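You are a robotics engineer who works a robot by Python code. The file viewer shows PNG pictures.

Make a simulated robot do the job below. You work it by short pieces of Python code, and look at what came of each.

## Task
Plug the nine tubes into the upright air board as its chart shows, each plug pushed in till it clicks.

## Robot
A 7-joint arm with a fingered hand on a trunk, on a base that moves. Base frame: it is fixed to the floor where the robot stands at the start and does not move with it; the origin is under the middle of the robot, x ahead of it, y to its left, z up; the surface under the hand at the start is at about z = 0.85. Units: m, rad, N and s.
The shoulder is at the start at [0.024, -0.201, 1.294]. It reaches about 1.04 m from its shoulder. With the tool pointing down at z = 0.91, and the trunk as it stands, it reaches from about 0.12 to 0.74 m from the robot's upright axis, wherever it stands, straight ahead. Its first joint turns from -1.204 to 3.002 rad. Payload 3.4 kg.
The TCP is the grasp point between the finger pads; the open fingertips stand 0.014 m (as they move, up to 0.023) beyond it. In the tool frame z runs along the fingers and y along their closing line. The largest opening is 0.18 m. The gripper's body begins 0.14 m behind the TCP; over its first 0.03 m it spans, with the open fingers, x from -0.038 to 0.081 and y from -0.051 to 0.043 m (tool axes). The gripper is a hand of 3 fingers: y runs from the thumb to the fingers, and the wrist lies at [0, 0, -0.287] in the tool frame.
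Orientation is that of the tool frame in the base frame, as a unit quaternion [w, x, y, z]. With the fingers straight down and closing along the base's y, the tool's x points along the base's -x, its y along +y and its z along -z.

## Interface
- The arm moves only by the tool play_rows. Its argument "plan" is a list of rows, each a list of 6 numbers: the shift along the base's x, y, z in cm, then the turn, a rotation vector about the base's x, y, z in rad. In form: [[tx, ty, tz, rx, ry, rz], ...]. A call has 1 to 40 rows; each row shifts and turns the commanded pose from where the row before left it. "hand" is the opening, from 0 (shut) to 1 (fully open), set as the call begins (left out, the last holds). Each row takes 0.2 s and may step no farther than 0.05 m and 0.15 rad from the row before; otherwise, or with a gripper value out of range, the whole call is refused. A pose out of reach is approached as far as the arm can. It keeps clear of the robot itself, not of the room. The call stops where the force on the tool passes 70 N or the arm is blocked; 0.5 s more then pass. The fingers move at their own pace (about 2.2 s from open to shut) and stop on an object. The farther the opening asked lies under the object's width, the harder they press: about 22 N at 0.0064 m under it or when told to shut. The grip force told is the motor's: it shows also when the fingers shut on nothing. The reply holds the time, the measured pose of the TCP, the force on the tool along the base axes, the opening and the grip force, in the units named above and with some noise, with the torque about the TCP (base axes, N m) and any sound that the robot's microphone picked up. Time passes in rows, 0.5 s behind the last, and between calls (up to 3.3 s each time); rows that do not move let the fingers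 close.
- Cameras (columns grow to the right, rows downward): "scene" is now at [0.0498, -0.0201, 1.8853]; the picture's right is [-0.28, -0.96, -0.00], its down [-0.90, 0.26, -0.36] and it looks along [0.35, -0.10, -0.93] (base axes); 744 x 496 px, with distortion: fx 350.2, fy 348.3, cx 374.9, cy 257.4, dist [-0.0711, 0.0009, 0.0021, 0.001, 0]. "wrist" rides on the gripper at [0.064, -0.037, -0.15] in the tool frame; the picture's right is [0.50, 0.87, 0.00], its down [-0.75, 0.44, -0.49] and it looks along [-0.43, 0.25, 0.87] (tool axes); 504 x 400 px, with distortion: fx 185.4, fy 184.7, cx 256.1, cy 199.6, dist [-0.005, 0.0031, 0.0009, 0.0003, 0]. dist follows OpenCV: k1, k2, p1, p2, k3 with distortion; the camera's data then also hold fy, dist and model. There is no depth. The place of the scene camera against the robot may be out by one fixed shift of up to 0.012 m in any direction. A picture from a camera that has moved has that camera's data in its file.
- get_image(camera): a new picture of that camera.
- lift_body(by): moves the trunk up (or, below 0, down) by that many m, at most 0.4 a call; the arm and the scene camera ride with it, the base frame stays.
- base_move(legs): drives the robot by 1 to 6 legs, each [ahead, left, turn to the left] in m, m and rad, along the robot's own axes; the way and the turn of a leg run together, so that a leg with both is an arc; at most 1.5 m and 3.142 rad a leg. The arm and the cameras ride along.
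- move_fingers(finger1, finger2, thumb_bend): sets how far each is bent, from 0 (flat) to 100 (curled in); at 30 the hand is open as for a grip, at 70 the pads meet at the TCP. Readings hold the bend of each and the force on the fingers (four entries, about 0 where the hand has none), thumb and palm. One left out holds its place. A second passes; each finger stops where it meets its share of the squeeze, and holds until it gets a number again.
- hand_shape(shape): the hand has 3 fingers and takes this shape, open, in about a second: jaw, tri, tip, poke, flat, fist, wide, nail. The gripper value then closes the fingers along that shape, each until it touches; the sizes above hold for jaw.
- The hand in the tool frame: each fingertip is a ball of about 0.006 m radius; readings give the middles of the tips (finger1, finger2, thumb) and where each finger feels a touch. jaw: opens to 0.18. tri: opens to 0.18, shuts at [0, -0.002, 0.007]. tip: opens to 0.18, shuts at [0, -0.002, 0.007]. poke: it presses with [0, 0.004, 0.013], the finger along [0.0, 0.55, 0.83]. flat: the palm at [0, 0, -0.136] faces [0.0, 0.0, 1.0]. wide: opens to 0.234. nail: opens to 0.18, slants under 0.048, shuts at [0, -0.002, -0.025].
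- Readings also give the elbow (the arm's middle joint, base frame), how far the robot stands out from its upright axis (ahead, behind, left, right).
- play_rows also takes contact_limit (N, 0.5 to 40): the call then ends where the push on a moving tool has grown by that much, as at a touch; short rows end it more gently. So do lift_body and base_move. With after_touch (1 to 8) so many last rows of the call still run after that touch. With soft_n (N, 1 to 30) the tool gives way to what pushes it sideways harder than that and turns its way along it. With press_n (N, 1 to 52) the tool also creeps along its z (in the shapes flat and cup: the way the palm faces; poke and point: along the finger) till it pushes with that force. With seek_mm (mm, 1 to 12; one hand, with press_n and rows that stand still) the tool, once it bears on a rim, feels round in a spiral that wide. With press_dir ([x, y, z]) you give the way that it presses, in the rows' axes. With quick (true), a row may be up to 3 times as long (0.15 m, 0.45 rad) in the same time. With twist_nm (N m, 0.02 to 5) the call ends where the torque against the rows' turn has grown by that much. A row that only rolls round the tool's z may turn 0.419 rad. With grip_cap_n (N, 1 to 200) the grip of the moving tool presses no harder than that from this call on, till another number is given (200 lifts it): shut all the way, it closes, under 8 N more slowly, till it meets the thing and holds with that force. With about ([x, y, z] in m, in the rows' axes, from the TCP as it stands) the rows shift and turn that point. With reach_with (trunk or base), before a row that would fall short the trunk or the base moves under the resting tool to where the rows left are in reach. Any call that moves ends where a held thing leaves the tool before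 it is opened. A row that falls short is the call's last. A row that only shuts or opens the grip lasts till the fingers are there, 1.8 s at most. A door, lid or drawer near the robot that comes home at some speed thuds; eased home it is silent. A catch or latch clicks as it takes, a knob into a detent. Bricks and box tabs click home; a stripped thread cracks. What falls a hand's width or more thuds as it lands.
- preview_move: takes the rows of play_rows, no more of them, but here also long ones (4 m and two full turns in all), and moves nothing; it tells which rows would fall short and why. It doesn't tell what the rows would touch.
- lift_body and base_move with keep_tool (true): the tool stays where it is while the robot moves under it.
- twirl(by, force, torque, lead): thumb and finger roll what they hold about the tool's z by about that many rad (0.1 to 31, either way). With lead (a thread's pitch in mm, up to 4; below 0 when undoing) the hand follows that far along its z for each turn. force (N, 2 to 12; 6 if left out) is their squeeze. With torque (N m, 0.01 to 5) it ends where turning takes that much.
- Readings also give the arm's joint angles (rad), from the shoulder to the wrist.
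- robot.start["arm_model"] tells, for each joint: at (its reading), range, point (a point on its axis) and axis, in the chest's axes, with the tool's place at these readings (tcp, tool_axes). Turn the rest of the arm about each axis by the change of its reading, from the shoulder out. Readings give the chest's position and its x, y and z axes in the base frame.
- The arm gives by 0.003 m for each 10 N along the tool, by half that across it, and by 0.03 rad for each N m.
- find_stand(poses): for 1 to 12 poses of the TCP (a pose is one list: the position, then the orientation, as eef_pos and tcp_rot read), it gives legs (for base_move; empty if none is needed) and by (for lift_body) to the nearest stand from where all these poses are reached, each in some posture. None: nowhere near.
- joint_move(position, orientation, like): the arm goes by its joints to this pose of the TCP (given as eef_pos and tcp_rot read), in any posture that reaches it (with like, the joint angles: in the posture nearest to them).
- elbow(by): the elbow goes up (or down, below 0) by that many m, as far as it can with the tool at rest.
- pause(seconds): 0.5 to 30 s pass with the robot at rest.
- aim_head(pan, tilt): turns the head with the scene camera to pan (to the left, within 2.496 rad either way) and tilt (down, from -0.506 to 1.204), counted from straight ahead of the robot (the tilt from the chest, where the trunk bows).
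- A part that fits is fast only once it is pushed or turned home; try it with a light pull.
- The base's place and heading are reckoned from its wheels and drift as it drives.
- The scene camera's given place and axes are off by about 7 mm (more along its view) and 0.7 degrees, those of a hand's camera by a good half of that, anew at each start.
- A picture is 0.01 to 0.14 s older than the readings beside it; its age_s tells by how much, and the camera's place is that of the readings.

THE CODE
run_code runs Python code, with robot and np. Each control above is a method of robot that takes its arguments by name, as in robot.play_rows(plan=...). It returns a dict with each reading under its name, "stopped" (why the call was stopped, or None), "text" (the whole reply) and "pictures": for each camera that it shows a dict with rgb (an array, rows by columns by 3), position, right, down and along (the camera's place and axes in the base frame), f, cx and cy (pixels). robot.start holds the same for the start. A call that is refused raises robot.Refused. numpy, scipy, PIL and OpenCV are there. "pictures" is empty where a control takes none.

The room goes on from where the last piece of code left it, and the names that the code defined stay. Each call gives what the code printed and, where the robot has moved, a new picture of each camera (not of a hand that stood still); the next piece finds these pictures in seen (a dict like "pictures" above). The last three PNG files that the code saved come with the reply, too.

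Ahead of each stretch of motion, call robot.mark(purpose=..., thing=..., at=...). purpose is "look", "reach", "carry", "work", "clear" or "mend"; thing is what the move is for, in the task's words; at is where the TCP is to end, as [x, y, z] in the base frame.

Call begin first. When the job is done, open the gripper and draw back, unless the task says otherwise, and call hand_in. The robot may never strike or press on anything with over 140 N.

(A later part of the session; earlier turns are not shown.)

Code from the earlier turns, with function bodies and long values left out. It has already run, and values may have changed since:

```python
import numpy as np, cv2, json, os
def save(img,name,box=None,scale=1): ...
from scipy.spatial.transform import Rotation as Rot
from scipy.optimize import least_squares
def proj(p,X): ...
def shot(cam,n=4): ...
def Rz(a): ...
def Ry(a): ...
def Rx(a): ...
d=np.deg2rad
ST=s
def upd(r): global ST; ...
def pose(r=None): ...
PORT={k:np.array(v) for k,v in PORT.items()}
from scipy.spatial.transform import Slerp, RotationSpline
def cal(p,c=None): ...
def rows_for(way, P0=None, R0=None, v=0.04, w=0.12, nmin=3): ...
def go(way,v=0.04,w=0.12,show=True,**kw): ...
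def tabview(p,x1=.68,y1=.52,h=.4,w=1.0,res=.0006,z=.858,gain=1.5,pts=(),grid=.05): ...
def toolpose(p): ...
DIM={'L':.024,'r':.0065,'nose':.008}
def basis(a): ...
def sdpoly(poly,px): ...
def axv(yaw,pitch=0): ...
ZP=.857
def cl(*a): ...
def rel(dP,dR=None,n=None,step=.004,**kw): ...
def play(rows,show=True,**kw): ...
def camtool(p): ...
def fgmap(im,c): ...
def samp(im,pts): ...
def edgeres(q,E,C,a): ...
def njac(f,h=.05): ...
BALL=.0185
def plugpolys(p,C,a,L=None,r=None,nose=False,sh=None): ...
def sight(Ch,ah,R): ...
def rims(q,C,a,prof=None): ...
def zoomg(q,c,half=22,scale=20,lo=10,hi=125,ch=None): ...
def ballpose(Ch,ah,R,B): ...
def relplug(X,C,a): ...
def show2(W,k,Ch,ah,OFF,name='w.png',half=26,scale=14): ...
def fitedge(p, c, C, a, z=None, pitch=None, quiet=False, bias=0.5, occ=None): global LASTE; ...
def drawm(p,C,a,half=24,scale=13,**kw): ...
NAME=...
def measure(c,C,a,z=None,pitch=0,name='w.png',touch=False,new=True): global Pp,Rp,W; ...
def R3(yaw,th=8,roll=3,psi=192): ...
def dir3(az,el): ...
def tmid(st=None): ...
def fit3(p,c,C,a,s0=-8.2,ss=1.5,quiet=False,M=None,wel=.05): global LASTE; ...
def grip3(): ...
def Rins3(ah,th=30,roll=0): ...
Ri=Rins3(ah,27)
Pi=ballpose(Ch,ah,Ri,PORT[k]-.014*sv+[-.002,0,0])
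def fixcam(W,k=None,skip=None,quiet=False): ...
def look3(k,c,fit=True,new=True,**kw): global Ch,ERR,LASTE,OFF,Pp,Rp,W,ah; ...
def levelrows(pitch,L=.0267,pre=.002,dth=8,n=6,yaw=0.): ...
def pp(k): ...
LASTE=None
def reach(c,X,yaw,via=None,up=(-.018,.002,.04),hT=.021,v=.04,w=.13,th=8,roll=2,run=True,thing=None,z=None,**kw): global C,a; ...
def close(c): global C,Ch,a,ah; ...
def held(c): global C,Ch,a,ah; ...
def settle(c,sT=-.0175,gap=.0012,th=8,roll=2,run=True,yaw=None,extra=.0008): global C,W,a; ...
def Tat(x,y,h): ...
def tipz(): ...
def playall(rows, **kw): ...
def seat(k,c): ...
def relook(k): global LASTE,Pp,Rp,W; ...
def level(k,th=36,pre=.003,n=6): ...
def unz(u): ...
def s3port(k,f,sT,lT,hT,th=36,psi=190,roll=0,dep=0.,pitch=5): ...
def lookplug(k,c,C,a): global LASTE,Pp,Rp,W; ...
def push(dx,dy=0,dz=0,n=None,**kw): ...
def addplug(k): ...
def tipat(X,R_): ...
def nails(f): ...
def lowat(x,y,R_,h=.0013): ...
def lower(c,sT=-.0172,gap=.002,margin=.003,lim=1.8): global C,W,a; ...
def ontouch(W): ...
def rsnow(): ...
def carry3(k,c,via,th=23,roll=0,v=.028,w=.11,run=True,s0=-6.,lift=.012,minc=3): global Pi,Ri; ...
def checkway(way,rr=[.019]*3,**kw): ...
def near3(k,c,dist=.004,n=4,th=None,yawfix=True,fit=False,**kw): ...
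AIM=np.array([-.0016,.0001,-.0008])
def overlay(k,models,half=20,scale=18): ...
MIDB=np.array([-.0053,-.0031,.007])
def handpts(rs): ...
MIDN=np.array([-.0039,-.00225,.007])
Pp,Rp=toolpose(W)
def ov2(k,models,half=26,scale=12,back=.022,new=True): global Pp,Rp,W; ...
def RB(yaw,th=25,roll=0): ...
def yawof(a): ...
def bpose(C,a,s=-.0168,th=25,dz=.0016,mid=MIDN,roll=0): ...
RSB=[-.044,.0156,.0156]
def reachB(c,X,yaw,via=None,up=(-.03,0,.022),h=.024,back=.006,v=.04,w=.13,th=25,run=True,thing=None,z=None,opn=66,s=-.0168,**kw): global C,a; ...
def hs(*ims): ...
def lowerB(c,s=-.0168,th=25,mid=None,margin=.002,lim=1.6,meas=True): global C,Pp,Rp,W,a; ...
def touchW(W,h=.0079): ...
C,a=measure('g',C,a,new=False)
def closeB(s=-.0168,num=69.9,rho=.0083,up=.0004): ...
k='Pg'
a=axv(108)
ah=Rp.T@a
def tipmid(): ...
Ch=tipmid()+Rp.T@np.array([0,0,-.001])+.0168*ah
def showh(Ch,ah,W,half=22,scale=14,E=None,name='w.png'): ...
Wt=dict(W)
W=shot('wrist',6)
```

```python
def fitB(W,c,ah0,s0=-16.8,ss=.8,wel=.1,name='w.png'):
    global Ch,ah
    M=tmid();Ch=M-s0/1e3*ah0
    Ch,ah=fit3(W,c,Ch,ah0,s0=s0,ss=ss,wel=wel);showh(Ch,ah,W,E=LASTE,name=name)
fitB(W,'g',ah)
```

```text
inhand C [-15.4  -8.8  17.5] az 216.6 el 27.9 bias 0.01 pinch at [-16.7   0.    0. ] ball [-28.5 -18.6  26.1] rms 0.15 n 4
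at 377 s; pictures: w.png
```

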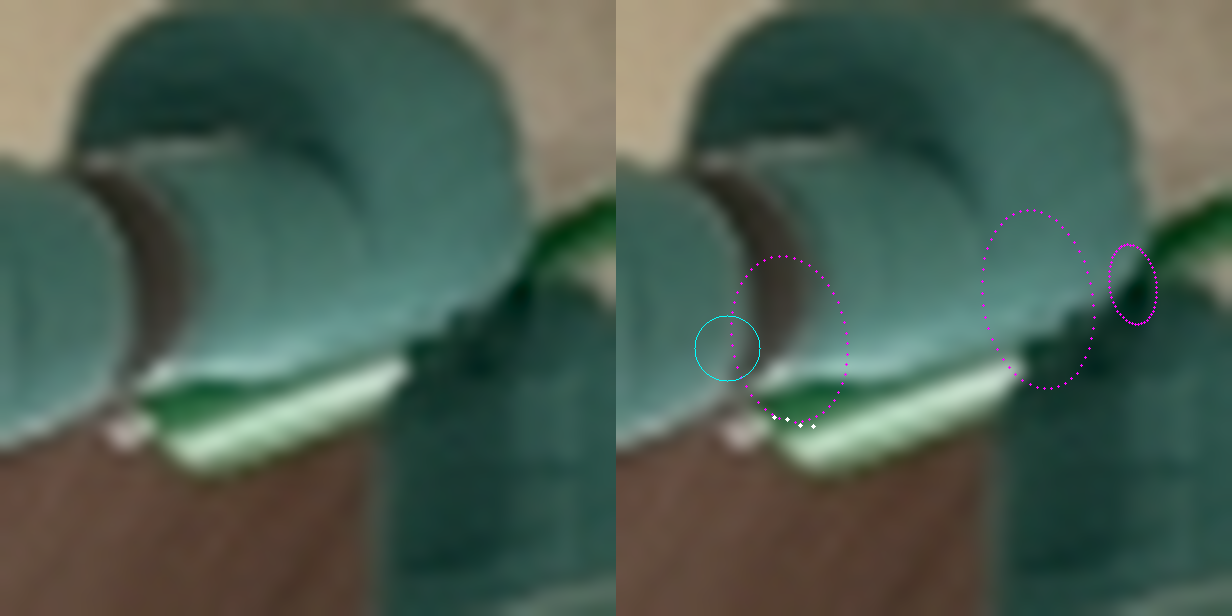

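```python
qt=camtool(W);c0=proj(qt,Ch-.002*ah);x0,y0=int(c0[0]-22),int(c0[1]-22)
for xx in (13,20):
    print([tuple(int(v) for v in W['rgb'][y0+j,x0+xx]) for j in range(20,38)])
print(DIM)
```

```text
[(31, 34, 30), (31, 36, 32), (33, 39, 36), (40, 49, 45), (45, 57, 53), (53, 69, 65), (62, 82, 76), (27, 52, 39), (15, 43, 25), (22, 51, 30), (42, 67, 48), (81, 101, 84), (81, 94, 78), (47, 50, 38), (37, 31, 22), (39, 30, 23), (40, 29, 23), (39, 28, 23)]
[(35, 57, 52), (37, 61, 56), (39, 65, 60), (48, 74, 69), (59, 85, 81), (65, 90, 85), (54, 79, 71), (33, 56, 44), (66, 87, 73), (97, 118, 102), (74, 95, 78), (57, 70, 54), (32, 34, 22), (33, 26, 18), (36, 26, 20), (38, 26, 21), (38, 27, 21), (39, 28, 22)]
{'L': 0.024, 'r': 0.0065, 'nose': 0.008}
at 377 s; pictures: none, as the robot has not moved
```

```python
def chroma(px,c):
    f=np.asarray(px,float);r,g,b=f[...,0],f[...,1],f[...,2]
    return g-r if c=='g' else (b-r if c=='b' else r-g)
def edgesB(q,c,C,a,occ,w=3.0,avoid=None):
    pl=plugpolys(q,C,a);im=q['rgb'].astype(float);out=[]
    poly=pl[0];cen=poly.mean(0);seg=np.roll(poly,-1,0)-poly;L=np.linalg.norm(seg,axis=1);cum=np.r_[0,np.cumsum(L)]
    for s_ in np.arange(0,cum[-1],.8):
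        j=min(np.searchsorted(cum,s_,'right')-1,len(L)-1);pt=poly[j]+seg[j]*(s_-cum[j])/max(L[j],1e-9);n=np.array([seg[j,1],-seg[j,0]])/max(L[j],1e-9)
        if n@(pt-cen)<0: n=-n
        if sdpoly(pl[1],(pt+n*1.0)[None])[0]<.6: continue
        t=np.arange(-w-2.5,w+2.51,.25);pr=samp(im,pt+t[:,None]*n);ch=chroma(pr,c)
        bg=ch[-5:].mean();fg=ch[:int((w+2.5)*4)].max()
        if fg-bg<16 or bg>(6 if c!='r' else 24): continue
        kk=np.where(ch>=(fg+bg)/2)[0].max()
        if kk>=len(t)-6: continue
        fg=ch[max(0,kk-9):kk+1].max();lv=(fg+bg)/2;kk=np.where(ch>=lv)[0].max()
        if kk>=len(t)-4 or fg-bg<14: continue
        t0=t[kk]+.25*(ch[kk]-lv)/(ch[kk]-ch[kk+1])
        if abs(t0)>w: continue
        pin=samp(im,(pt+(t0-1.6)*n)[None])[0];o=np.round(pt+(t0+2.2)*n).astype(int)
        if occ[o[1],o[0]]: continue
        if c=='g' and pin[1]-pin[2]<10: continue
        if c=='b' and pin[2]-pin[1]<10: continue
        p_=pt+t0*n
        if avoid is not None and any(np.linalg.norm(p_-u_)<r_ for u_,r_ in avoid): continue
        out.append((0,*p_))
    return np.array(out).reshape(-1,3)
def fitB(W,c,ah0,s0=-16.8,ss=.8,wel=.1,name='w.png',avoid=None,waz=.03):
    global Ch,ah,LASTE
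    M=tmid();q=camtool(W);occ=~fgmap(q['rgb'],c)[1]
    u0=np.r_[(M-s0/1e3*ah0)*1e3,yawof(ah0)%360,np.rad2deg(np.arcsin(ah0[2])),0.];u=u0.copy()
    def un(u): return u[:3]/1e3,dir3(u[3],u[4])
    def loc(C,a):
        m=(M-C)*1e3;l=np.cross([0,0,-1.],a);l/=np.linalg.norm(l);return np.array([m@a,m@l,m@np.cross(a,l)])
    for it in range(3):
        E=edgesB(q,c,*un(u),occ,w=4 if it==0 else 2.5,avoid=avoid)
        if len(E)<4: print('few edges');break
        def f(u):
            C,a=un(u);m=loc(C,a)
            return np.r_[(edgeres(q,E,C,a)+u[5])*.8,(m[0]-s0)*ss,m[1]*1.2,m[2]*1.2,(u[3]-u0[3])*waz,(u[4]-u0[4])*wel,u[5]*4.]
        o=least_squares(f,u,loss='soft_l1',f_scale=.5,jac=njac(f));u=o.x
    Ch,ah=un(u);LASTE=E
    print('inhand az %.1f el %.1f'%tuple(u[3:5]),'pinch at',loc(Ch,ah).round(1),'ball',((Ch+BALL*ah)*1e3).round(1),'n',len(E),'rms %.2f'%(np.sqrt(np.mean(edgeres(q,E,Ch,ah)**2)) if len(E) else 0))
    if name: showh(Ch,ah,W,E=E,name=name)
fitB(W,'g',dir3(210,25))
```

```text
inhand az 207.2 el 26.1 pinch at [-16.8   0.2   0.1] ball [-31.6 -14.7  25.2] n 24 rms 0.19
at 377 s; pictures: w.png
```

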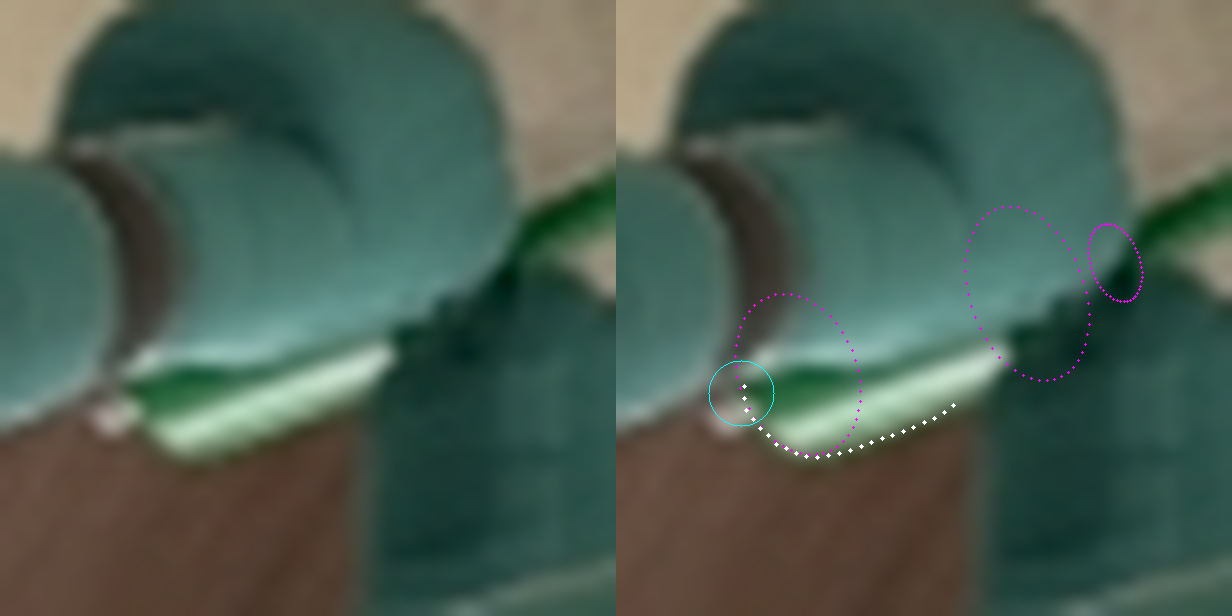

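```python
def lookB(k,c,fit=True,**kw):
    global W,Ch,ah,LASTE,ERR,Pp,Rp
    W=fixcam(shot('wrist',6),k);Pp,Rp=toolpose(W);LASTE=None
    if fit:
        u=proj(cal(W),PORT[k]);fitB(W,c,ah,name=None,avoid=[(u,11.5)],**kw)
    ERR=show2(W,k,Ch,ah,np.zeros(3))
def carryB(k,c,via,th=28,roll=0,v=.03,w=.12,run=True,minc=3,dist=.018,**kw):
    global Ri,Pi
    Ri=R3(0,th,roll,yawof(ah)%360);sv=sight(Ch,ah,Ri)
    Pi=ballpose(Ch,ah,Ri,PORT[k]-dist*sv+[-.004,-.002,-.002])
    P,R=pose();sl=Slerp([0,1],Rot.from_matrix([R,Ri]))
    way=[(np.array(p_,float),sl(t_).as_matrix()) for p_,t_ in via]+[(Pi+[-.022,0,.002],sl(.95).as_matrix()),(Pi,Ri)]
    ok=checkway(way,rsnow(),v=v,w=w)
    print('at hole',cl(ballpose(Ch,ah,Ri,PORT[k]),Ri,rsnow()),'home',cl(ballpose(Ch,ah,Ri,PORT[k]+[.01,0,0]),Ri,rsnow()),'sight',sv.round(2))
    if not run or ok<minc: print('NOT RUN');return
    robot.mark(purpose='carry',thing='plug to port '+NAME[k],at=Pi.round(3).tolist())
    playall(rows_for(way,v=v,w=w));grip3();print(ST['joint angles'])
    if tmid() is not None: lookB(k,c,**kw)
carryB('Pg','g',[((.36,.14,.915),.15),((.44,.19,.965),.6)])
```

```text
way: 19 rows, least clearance P 44.5 #21 at row 18 | every row is in reach
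at hole P 27.2 #21 home P 17.2 #21 sight [ 0.74  0.3  -0.6 ]
   ['heard: thud']
  F 0.0 0.0 0.0 tips [[-38.6, -21.9, -70.0], [-6.1, 4.1, 6.6], [-0.3, -5.9, 7.1]] touch [None, None, None] ft [1.1, -0.1, 1.3] t 380.2 stopped in row 16: the held thing left the tool; the commanded pose is now the measured one ['heard: thud']
[1.206, 0.389, -1.379, 1.911, 0.859, -1.449, -1.105]
at 380 s; pictures: scene, wrist
```

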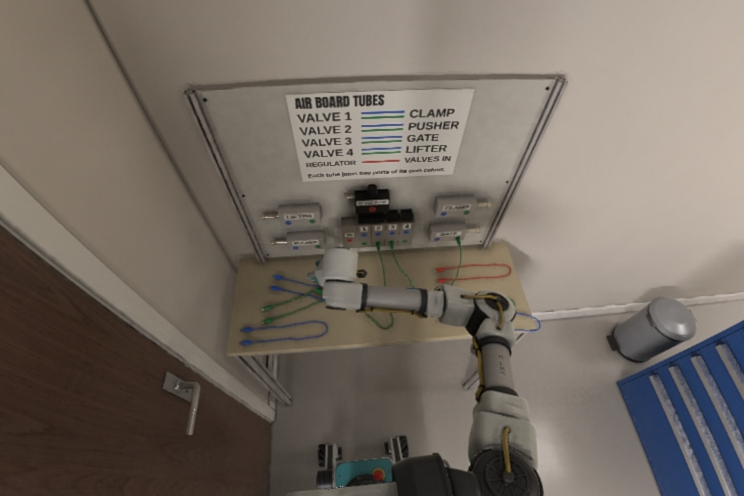

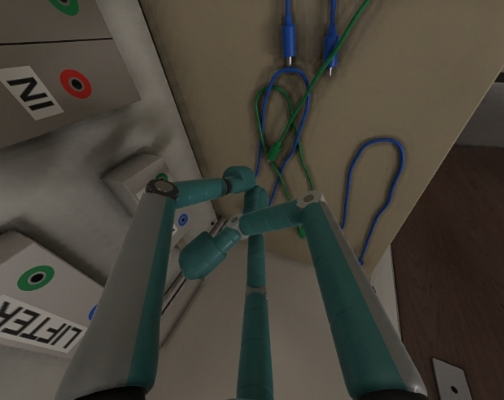

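```python
W=shot('wrist',6);Pp,Rp=toolpose(W);print(Pp)
save(tabview(cal(W),x1=.60,y1=.32,h=.26,w=.30,res=.0003,z=ZP,grid=.02,gain=2),'w.png')
save(cv2.resize(np.clip(W['rgb'][0:240,200:400]*2.,0,255).astype(np.uint8),None,fx=4,fy=4,interpolation=cv2.INTER_CUBIC),'s.png')
```

```text
[0.4627 0.1993 0.9784]
at 380 s; pictures: w.png, s.png
```

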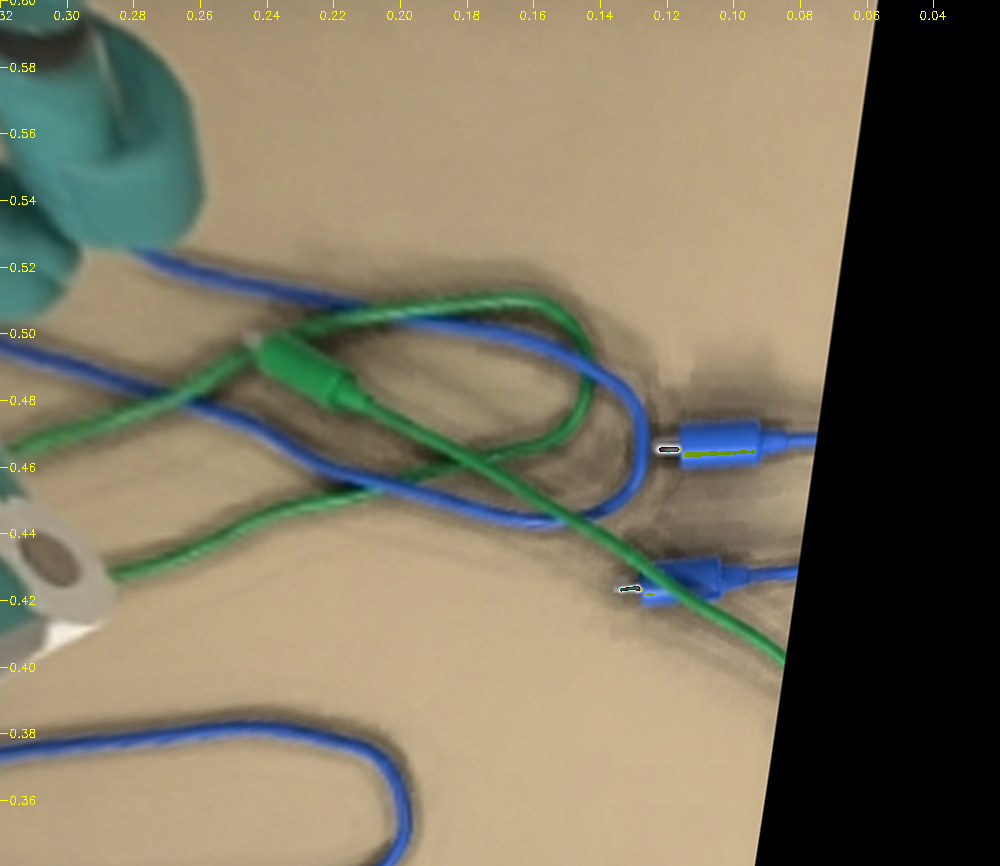

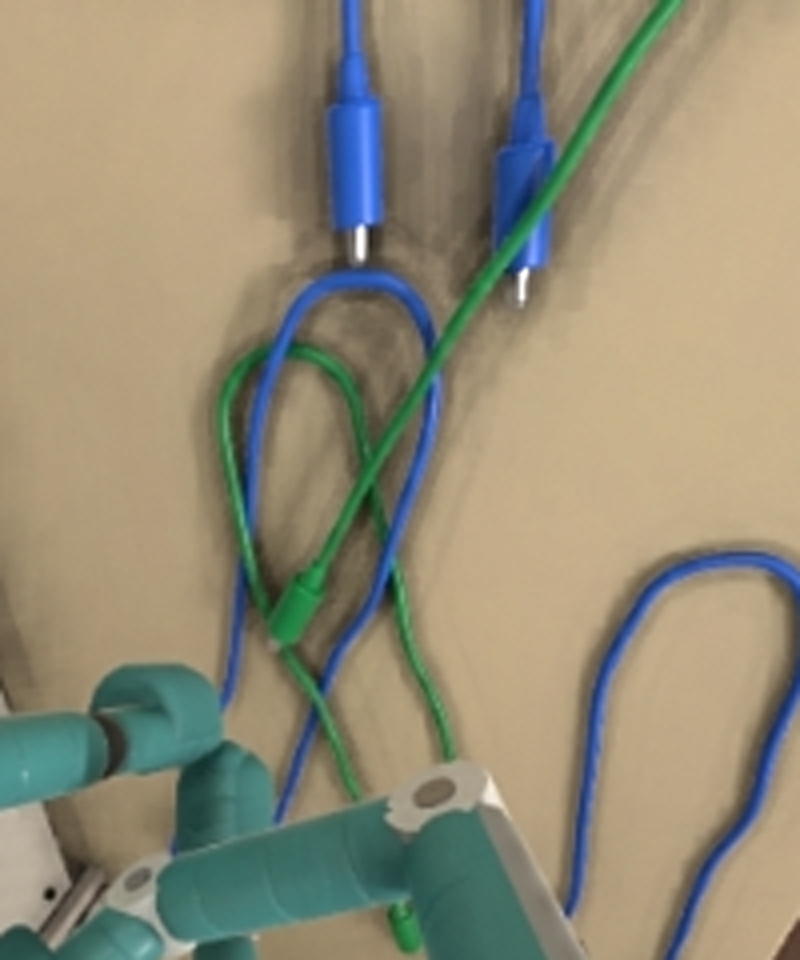

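```python
W0=dict(W)
C=np.array([.488,.227,.860]);a=axv(60,6)
C,a=fitedge(W0,'g',C,a,z=.860,pitch=6)
P,R=pose();Pt,Rt=bpose(np.r_[C[:2],ZP],axv(yawof(a)),s=-.006+.012,th=25,dz=.034,mid=MIDB)
way=[(Pt+[-.006,-.006,.035],Slerp([0,1],Rot.from_matrix([R,Rt]))(.8).as_matrix()),(Pt,Rt)]
print(checkway(way,RSB))
robot.mark(purpose='mend',thing='green tube plug that slipped',at=(Pt-[0,0,.03]).round(3).tolist())
upd(robot.move_fingers(finger2=65.3,thumb_bend=65.3))
go(way,show=False);grip3()
W=shot('wrist',6);Pp,Rp=toolpose(W)
save(hs(drawm(W0,C,a,20,14),drawm(W,C,a,28,10)),'w.png')
save(tabview(cal(W),x1=.54,y1=.28,h=.11,w=.13,res=.00016,z=ZP,grid=.01,gain=1.8),'s.png')
```

```text
edgefit [487.07 225.28  60.51  -0.1 ] z 860.0 pitch 6 rms 0.26 n 46
  way: 7 rows, least clearance P 46.4 #55 at row 6 | every row is in reach
46.4
  F 0.0 0.0 0.1 tips [[-38.6, -21.9, -70.0], [-15.0, 8.4, 6.7], [-0.5, -17.2, 7.6]] touch [None, None, None] ft [0.6, -1.2, -0.3] t 383.0  []
at 383 s; pictures: scene, wrist, w.png, s.png
```

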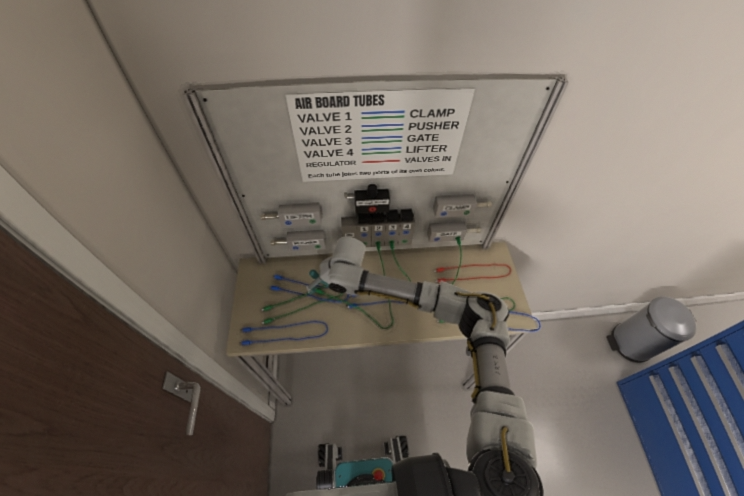

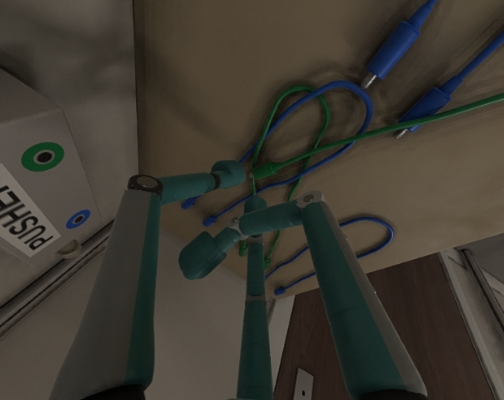

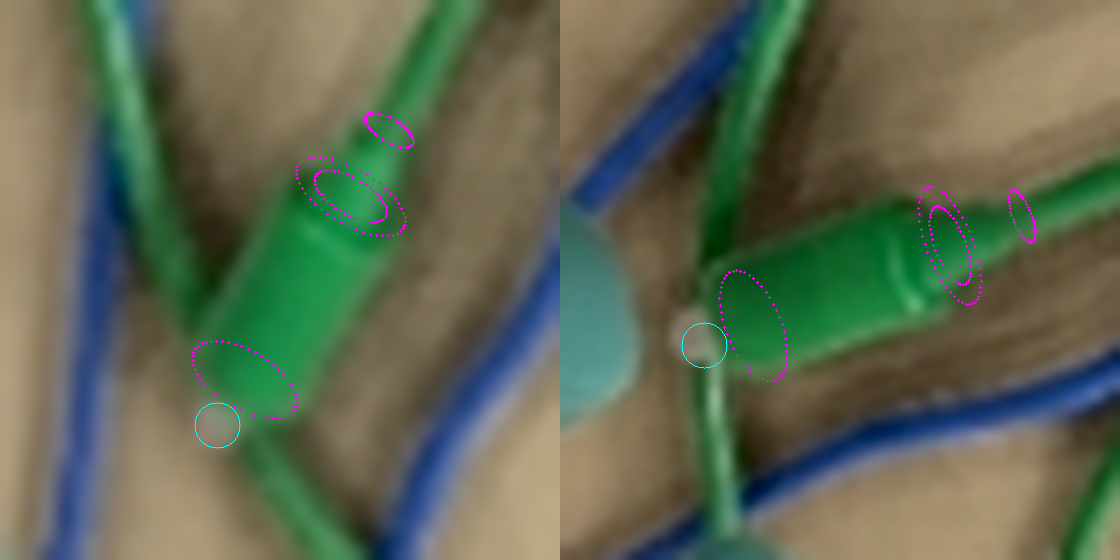

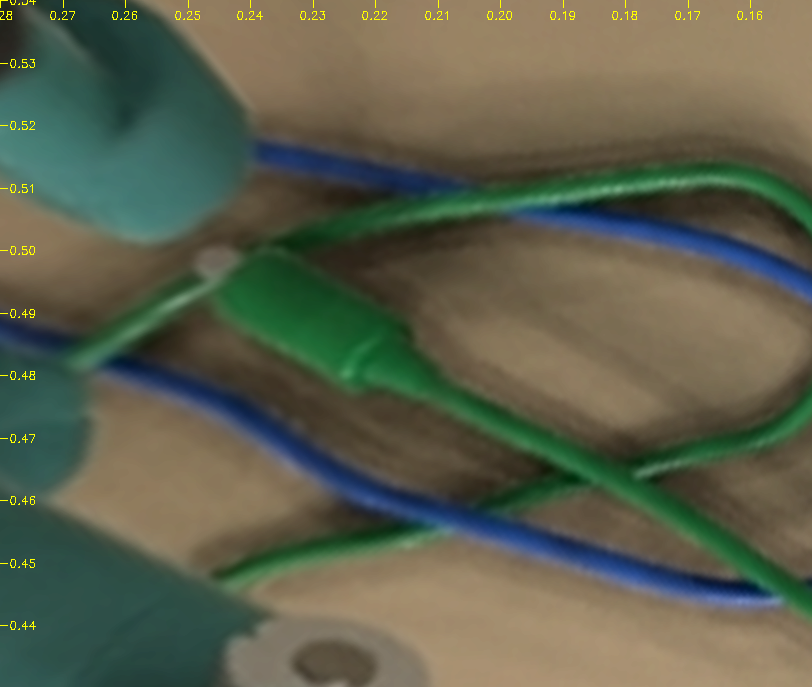

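```python
C,a=fitedge(W,'g',np.array([.489,.229,ZP]),axv(60));C0,a0=C.copy(),a.copy()
lowerB('g',s=-.0055,mid=MIDB,margin=.001)
```

```text
edgefit [488.58 228.82  59.6   -0.25] z 857.0 pitch 0 rms 0.48 n 68
  move [ -5.6  -6.5 -31.5] [ 0.  -0.1 -0.9] P 55.4 #55
  F 0.1 0.0 0.0 tips [[-38.6, -21.9, -70.0], [-15.0, 8.4, 6.7], [-0.7, -17.6, 7.4]] touch [None, None, None] ft [0.1, -0.4, 0.9] t 386.5 stopped in row 8: the force on the tool changed by as much as was asked; the commanded pose now lies on the row's line, as far along as the tool got []
  tip heights (eef) [93.   8.4  8.1]
  tips z (pic) [7.6 7.3] rel plug [[-3.3, 15.6, 0.9], [-2.5, -14.1, 0.6]]
at 386 s; pictures: scene, wrist, w.png
```

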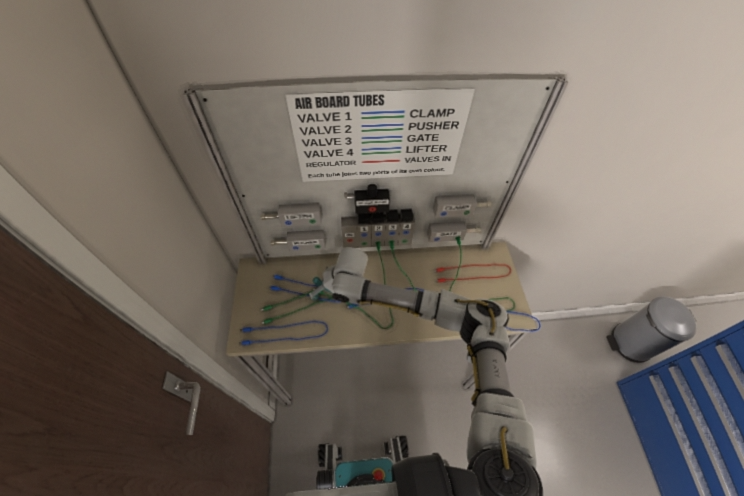

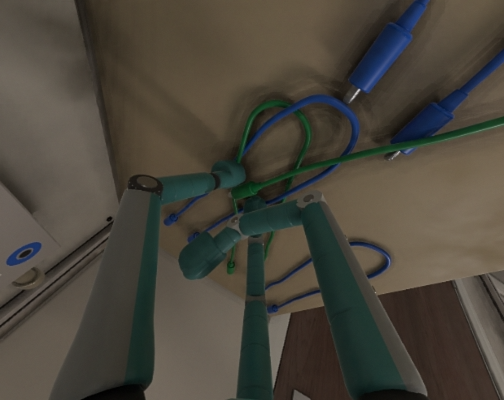

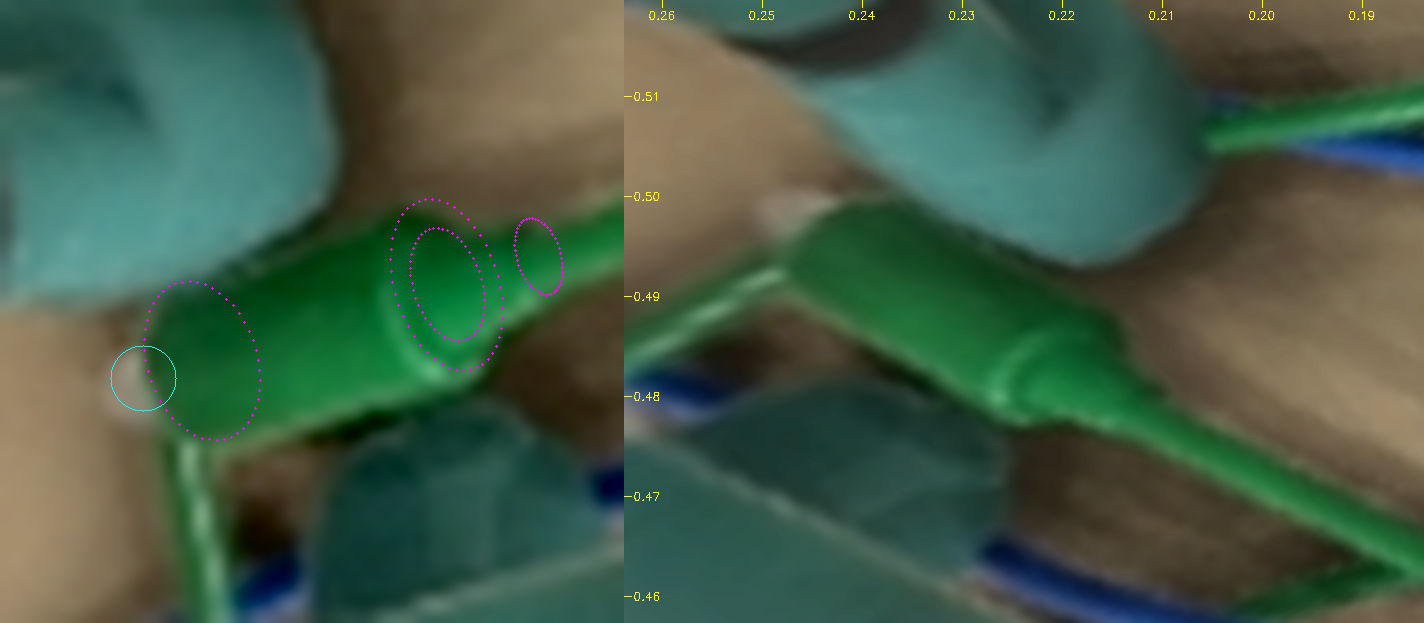

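```python
play(rel([0,0,.0007],n=1),show=False)
upd(robot.move_fingers(finger2=67.8,thumb_bend=67.8));grip3();tipz()
W=shot('wrist',6);fitB(W,'g',dir3(210,25),s0=-5.5,ss=.3,name='s.png')
```

```text
F 0.0 1.9 2.2 tips [[-38.6, -21.9, -70.0], [-8.9, 6.2, 5.6], [-0.3, -13.1, 7.4]] touch [None, [-8.6, 2.4, 5.3], [-0.8, -9.8, 7.0]] ft [-0.24, 0.38, 1.76] t 388.1  []
  tip heights (eef) [92.7  7.4  6.7]
inhand az 215.5 el 7.0 pinch at [-5.5 -0.6 -0.4] ball [-24.5 -17.1   8.7] n 27 rms 0.98
at 388 s; pictures: scene, wrist, s.png
```

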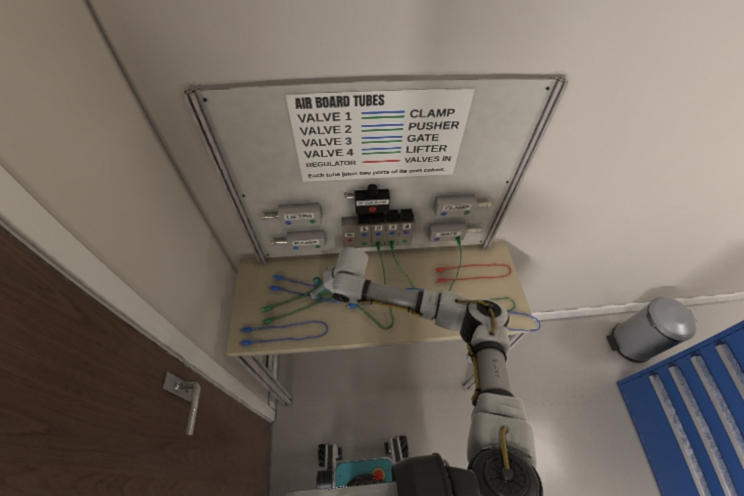

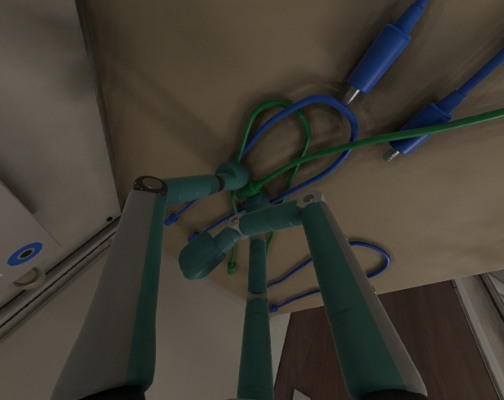

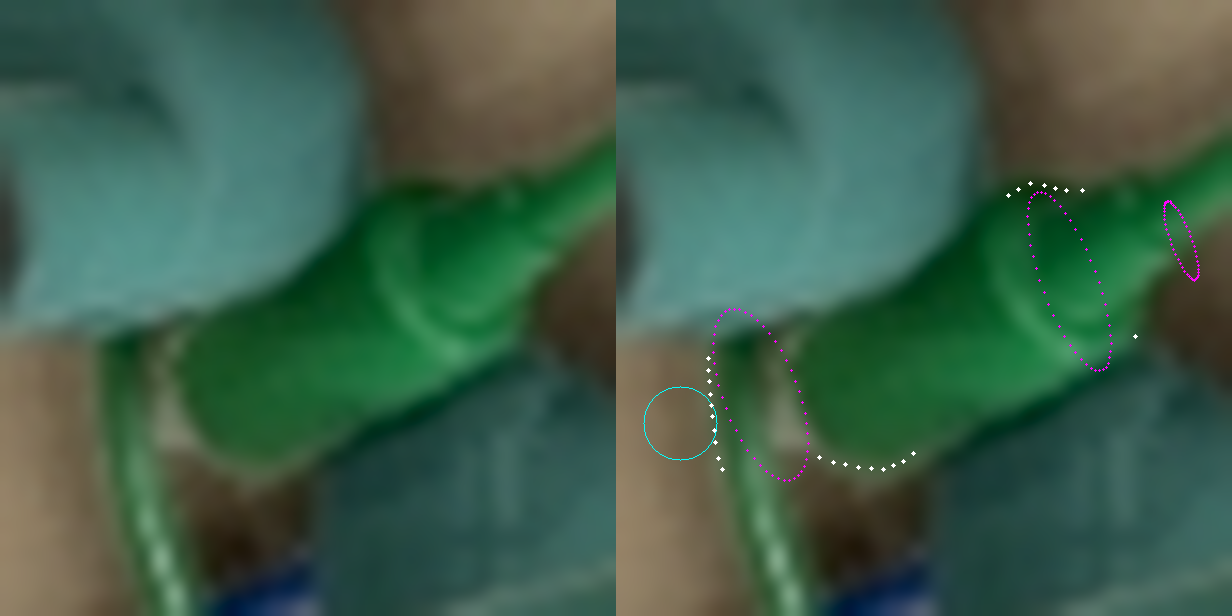

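```python
qt=camtool(W);c0=proj(qt,Ch-.002*ah);x0,y0=int(c0[0]-22),int(c0[1]-22)
def px(u,v,sc=14): return np.array([x0+(u+.5)/sc-.5,y0+(v+.5)/sc-.5])
fitB(W,'g',dir3(198,35),s0=-4,ss=.2,wel=.02,avoid=[(px(110,400),4),(px(140,500),3.5)])
Pp,Rp=toolpose(W);print('world',((Pp+Rp@Ch)*1e3).round(1),np.rad2deg(np.arcsin((Rp@ah)[2])),yawof(Rp@ah))
```

```text
inhand az 198.1 el 30.3 pinch at [-3.7 -0.9 -0.2] ball [-23.2  -8.9  17.2] n 19 rms 0.26
world [486.5 227.9 857.7] -5.75044649400386 69.85075976934466
at 388 s; pictures: w.png
```

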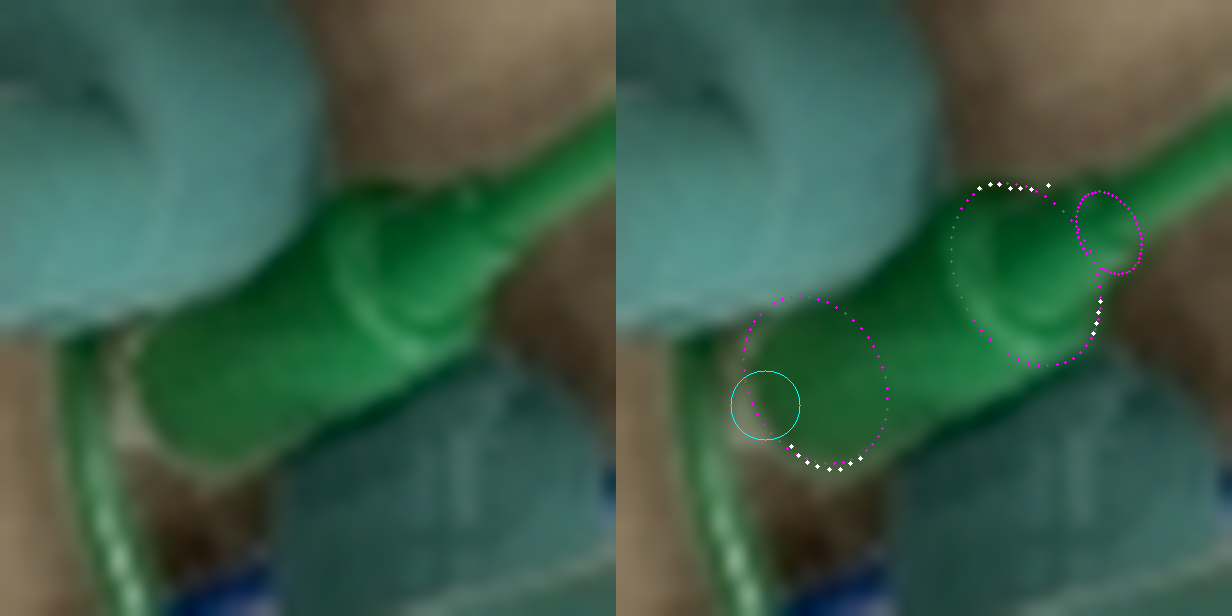

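```python
robot.mark(purpose='carry',thing='plug to port '+NAME[k],at=(PORT[k]-[.04,0,0]).round(3).tolist())
upd(robot.move_fingers(finger2=68.3,thumb_bend=68.3));grip3()
playall(rel([-.004,-.003,.02],n=3));grip3()
W=shot('wrist',6);fitB(W,'g',ah,s0=-4,ss=.2,wel=.03)
```

```text
F 0.1 10.3 6.0 tips [[-38.6, -21.9, -70.0], [-11.0, 8.2, 9.5], [0.5, -9.2, 7.4]] touch [None, [-9.6, 7.7, 11.3], [-3.0, -4.8, 5.2]] ft [0.36, -0.08, 2.43] t 389.1  []
  F 0.1 4.7 4.7 tips [[-38.6, -21.9, -70.0], [-7.7, 11.7, 8.8], [0.3, -8.2, 5.4]] touch [None, [-6.0, 6.9, 7.2], [-2.5, -4.6, 5.4]] ft [0.1, 0.9, -1.2] t 390.3  []
inhand az 205.9 el 28.6 pinch at [-3.2 -0.5 -0.1] ball [-21.6  -6.8  16.5] n 19 rms 0.21
at 390 s; pictures: scene, wrist, w.png
```

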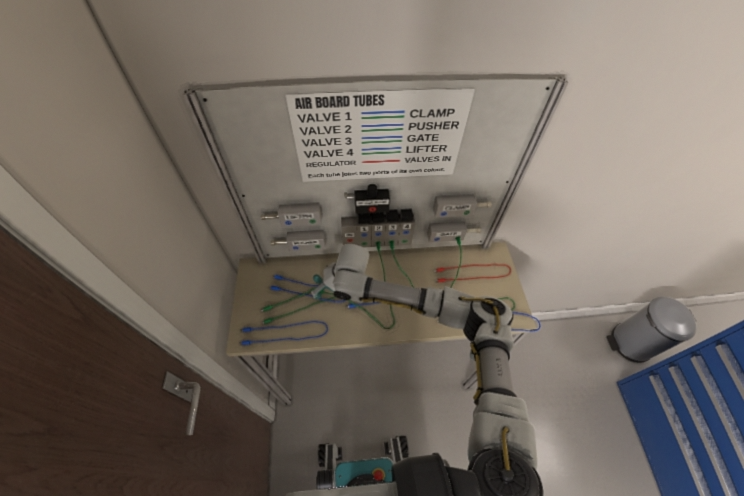

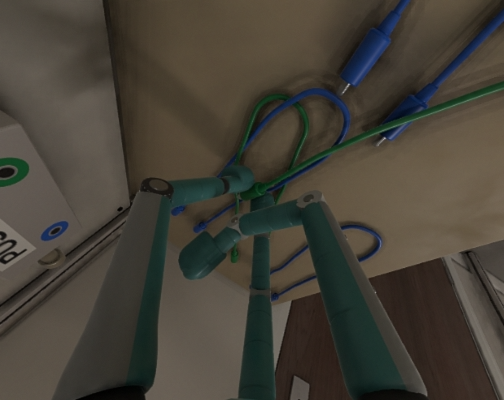

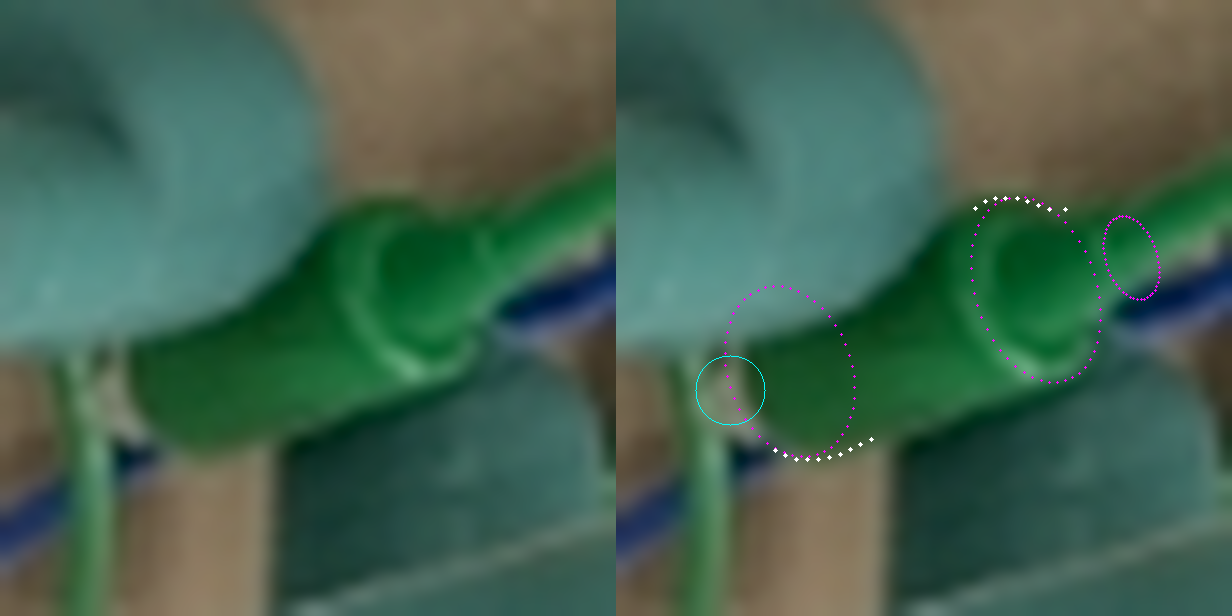

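```python
carryB('Pg','g',[((.485,.212,.93),.35)],s0=-3.5,ss=.3,wel=.04,dist=.016)
```

```text
way: 12 rows, least clearance P 25.0 #21 at row 11 | every row is in reach
at hole P 9.6 #21 home P -0.4 #21 sight [ 0.71  0.32 -0.62]
  F 0.0 4.7 4.8 tips [[-38.6, -21.9, -70.0], [-6.0, 11.8, 8.2], [0.3, -8.2, 5.4]] touch [None, [-6.0, 7.4, 7.3], [-1.2, -3.7, 6.4]] ft [0.5, -0.7, 0.5] t 393.1  []
[1.23, 0.143, -1.342, 1.527, 0.728, -1.593, -0.742]
portfit n 36 r 9.32 rms 0.21
fixcam ['Lb', 'Ir', '1b', '1g', 'Pg'] [-1.1   2.91  0.31  0.03 -0.01 -0.07] res px 0.25
inhand az 199.4 el 32.5 pinch at [-3.8 -0.4 -0.2] ball [-21.6  -4.1  18.7] n 10 rms 0.41
ball-port [-15.9  -4.9   6.5] plug yaw 5.0 pitch -4.4
at 393 s; pictures: scene, wrist, w.png
```

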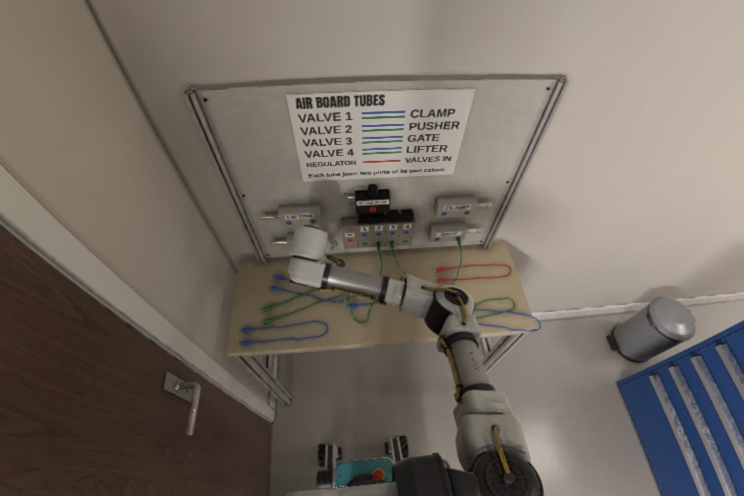

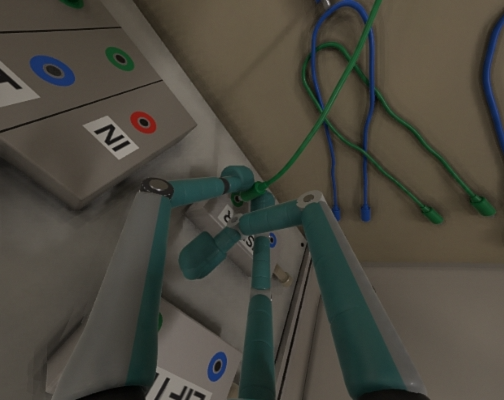

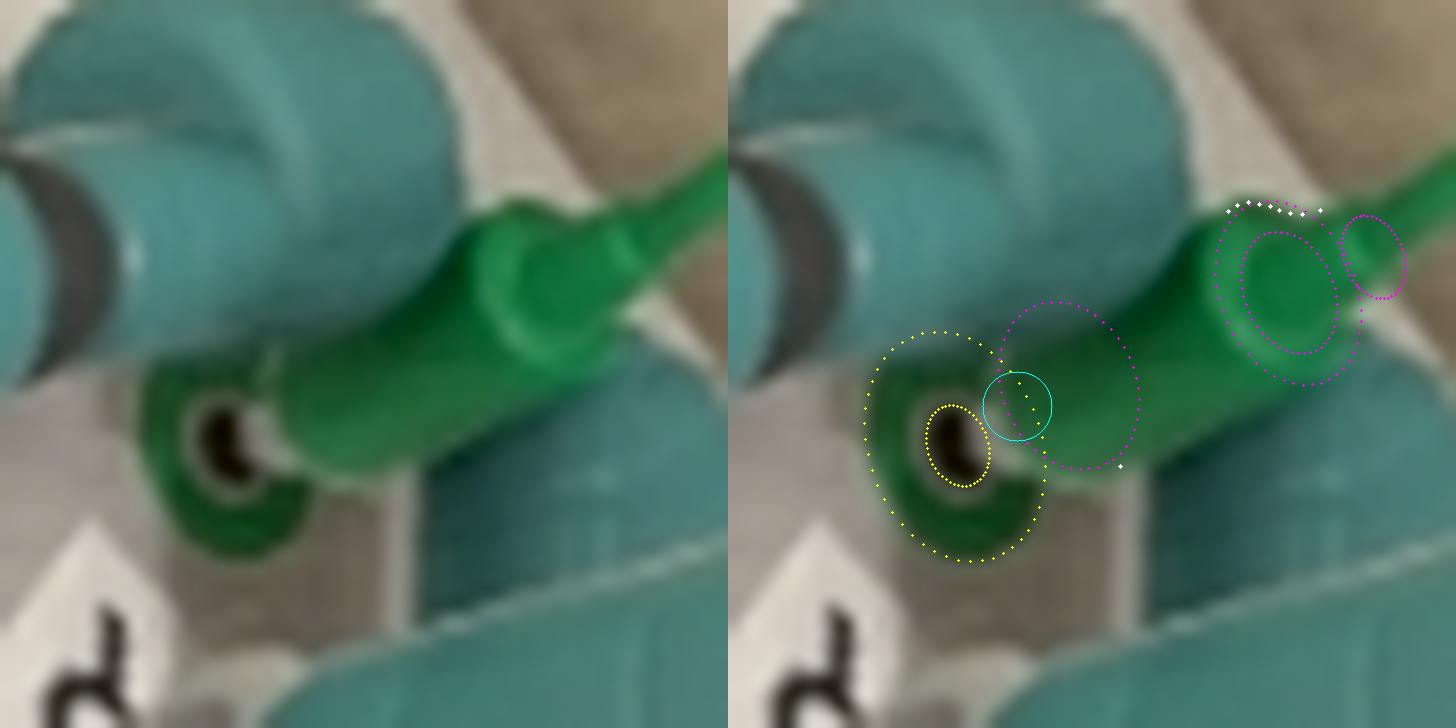

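```python
def setball(u,v,half=26,scale=14):
    # move the in-hand model so that its nose ball shows at (u,v) of the last show2 picture
    global Ch,ah,ERR
    q=cal(W);c0=proj(q,Pp+Rp@(Ch+.008*ah));x0,y0=int(c0[0]-half),int(c0[1]-half)
    t=np.array([x0+(u+.5)/scale-.5,y0+(v+.5)/scale-.5]);qt=camtool(W);B=Ch+BALL*ah;sv=(B-qt['position']);sv/=np.linalg.norm(sv)
    _,e1,e2=basis(sv);o=least_squares(lambda x:proj(qt,B+(x[0]*e1+x[1]*e2)/1e3)-t,[0.,0.],jac=njac(lambda x:proj(qt,B+(x[0]*e1+x[1]*e2)/1e3)-t))
    B2=B+(o.x[0]*e1+o.x[1]*e2)/1e3;M=Ch-.006*ah;ah=(B2-M)/np.linalg.norm(B2-M);Ch=B2-BALL*ah;ERR=Pp+Rp@B2-PORT[k]
    aw=Rp@ah;print('setball: shift',((B2-B)*1e3).round(1),'ball-port',(ERR*1e3).round(1),'yaw %.1f pitch %.1f'%(yawof(aw),np.rad2deg(np.arcsin(aw[2]))))
def nearB(k,c,dist=.004,n=4,thmin=27,thmax=33,fit=False,**kw):
    aw=Rp@ah;Rt=Rz(-d(yawof(aw)))@Rp;th0=np.rad2deg(np.arcsin(Rt[0,2]));th=np.clip(th0-np.rad2deg(np.arcsin(aw[2])),thmin,thmax)
    Rt=Ry(-d(th-th0))@Rt;sv=sight(Ch,ah,Rt);Pt=ballpose(Ch,ah,Rt,PORT[k]+AIM-dist*sv)
    robot.mark(purpose='work',thing='plug into port '+NAME[k],at=(Pt+[.015,0,0]).round(3).tolist())
    print('move',((Pt-Pp)*1e3).round(1),'tilt %.1f'%th,'clear 5 mm in',cl(Pt+dist*sv+[.005,0,0],Rt,rsnow()))
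    playall(rel(Pt-Pp,Rot.from_matrix(Rt@Rp.T).as_rotvec(),n=n));grip3()
    lookB(k,c,fit=fit,**kw)
setball(279,428)
nearB(k,'g')
```

```text
setball: shift [-1.6  0.  -0.8] ball-port [-15.   -4.2   7.9] yaw 6.4 pitch -1.2
move [ 9.8  6.5 -6.9] tilt 29.2 clear 5 mm in P 7.2 #21
  F 0.0 4.6 4.8 tips [[-38.6, -21.9, -70.0], [-6.0, 11.8, 8.2], [0.3, -8.2, 5.4]] touch [None, [-6.8, 8.6, 6.9], [-0.5, -3.6, 5.2]] ft [0.8, -0.2, -0.2] t 394.6  []
portfit n 38 r 9.25 rms 0.26
fixcam ['Lb', 'Pb', 'Ir', '1b', '1g', 'Pg'] [-0.17  1.71  1.77  0.08 -0.08 -0.04] res px 0.17
ball-port [-5.2 -1.4  0.5] plug yaw 0.4 pitch -0.4
at 395 s; pictures: scene, wrist, w.png
```

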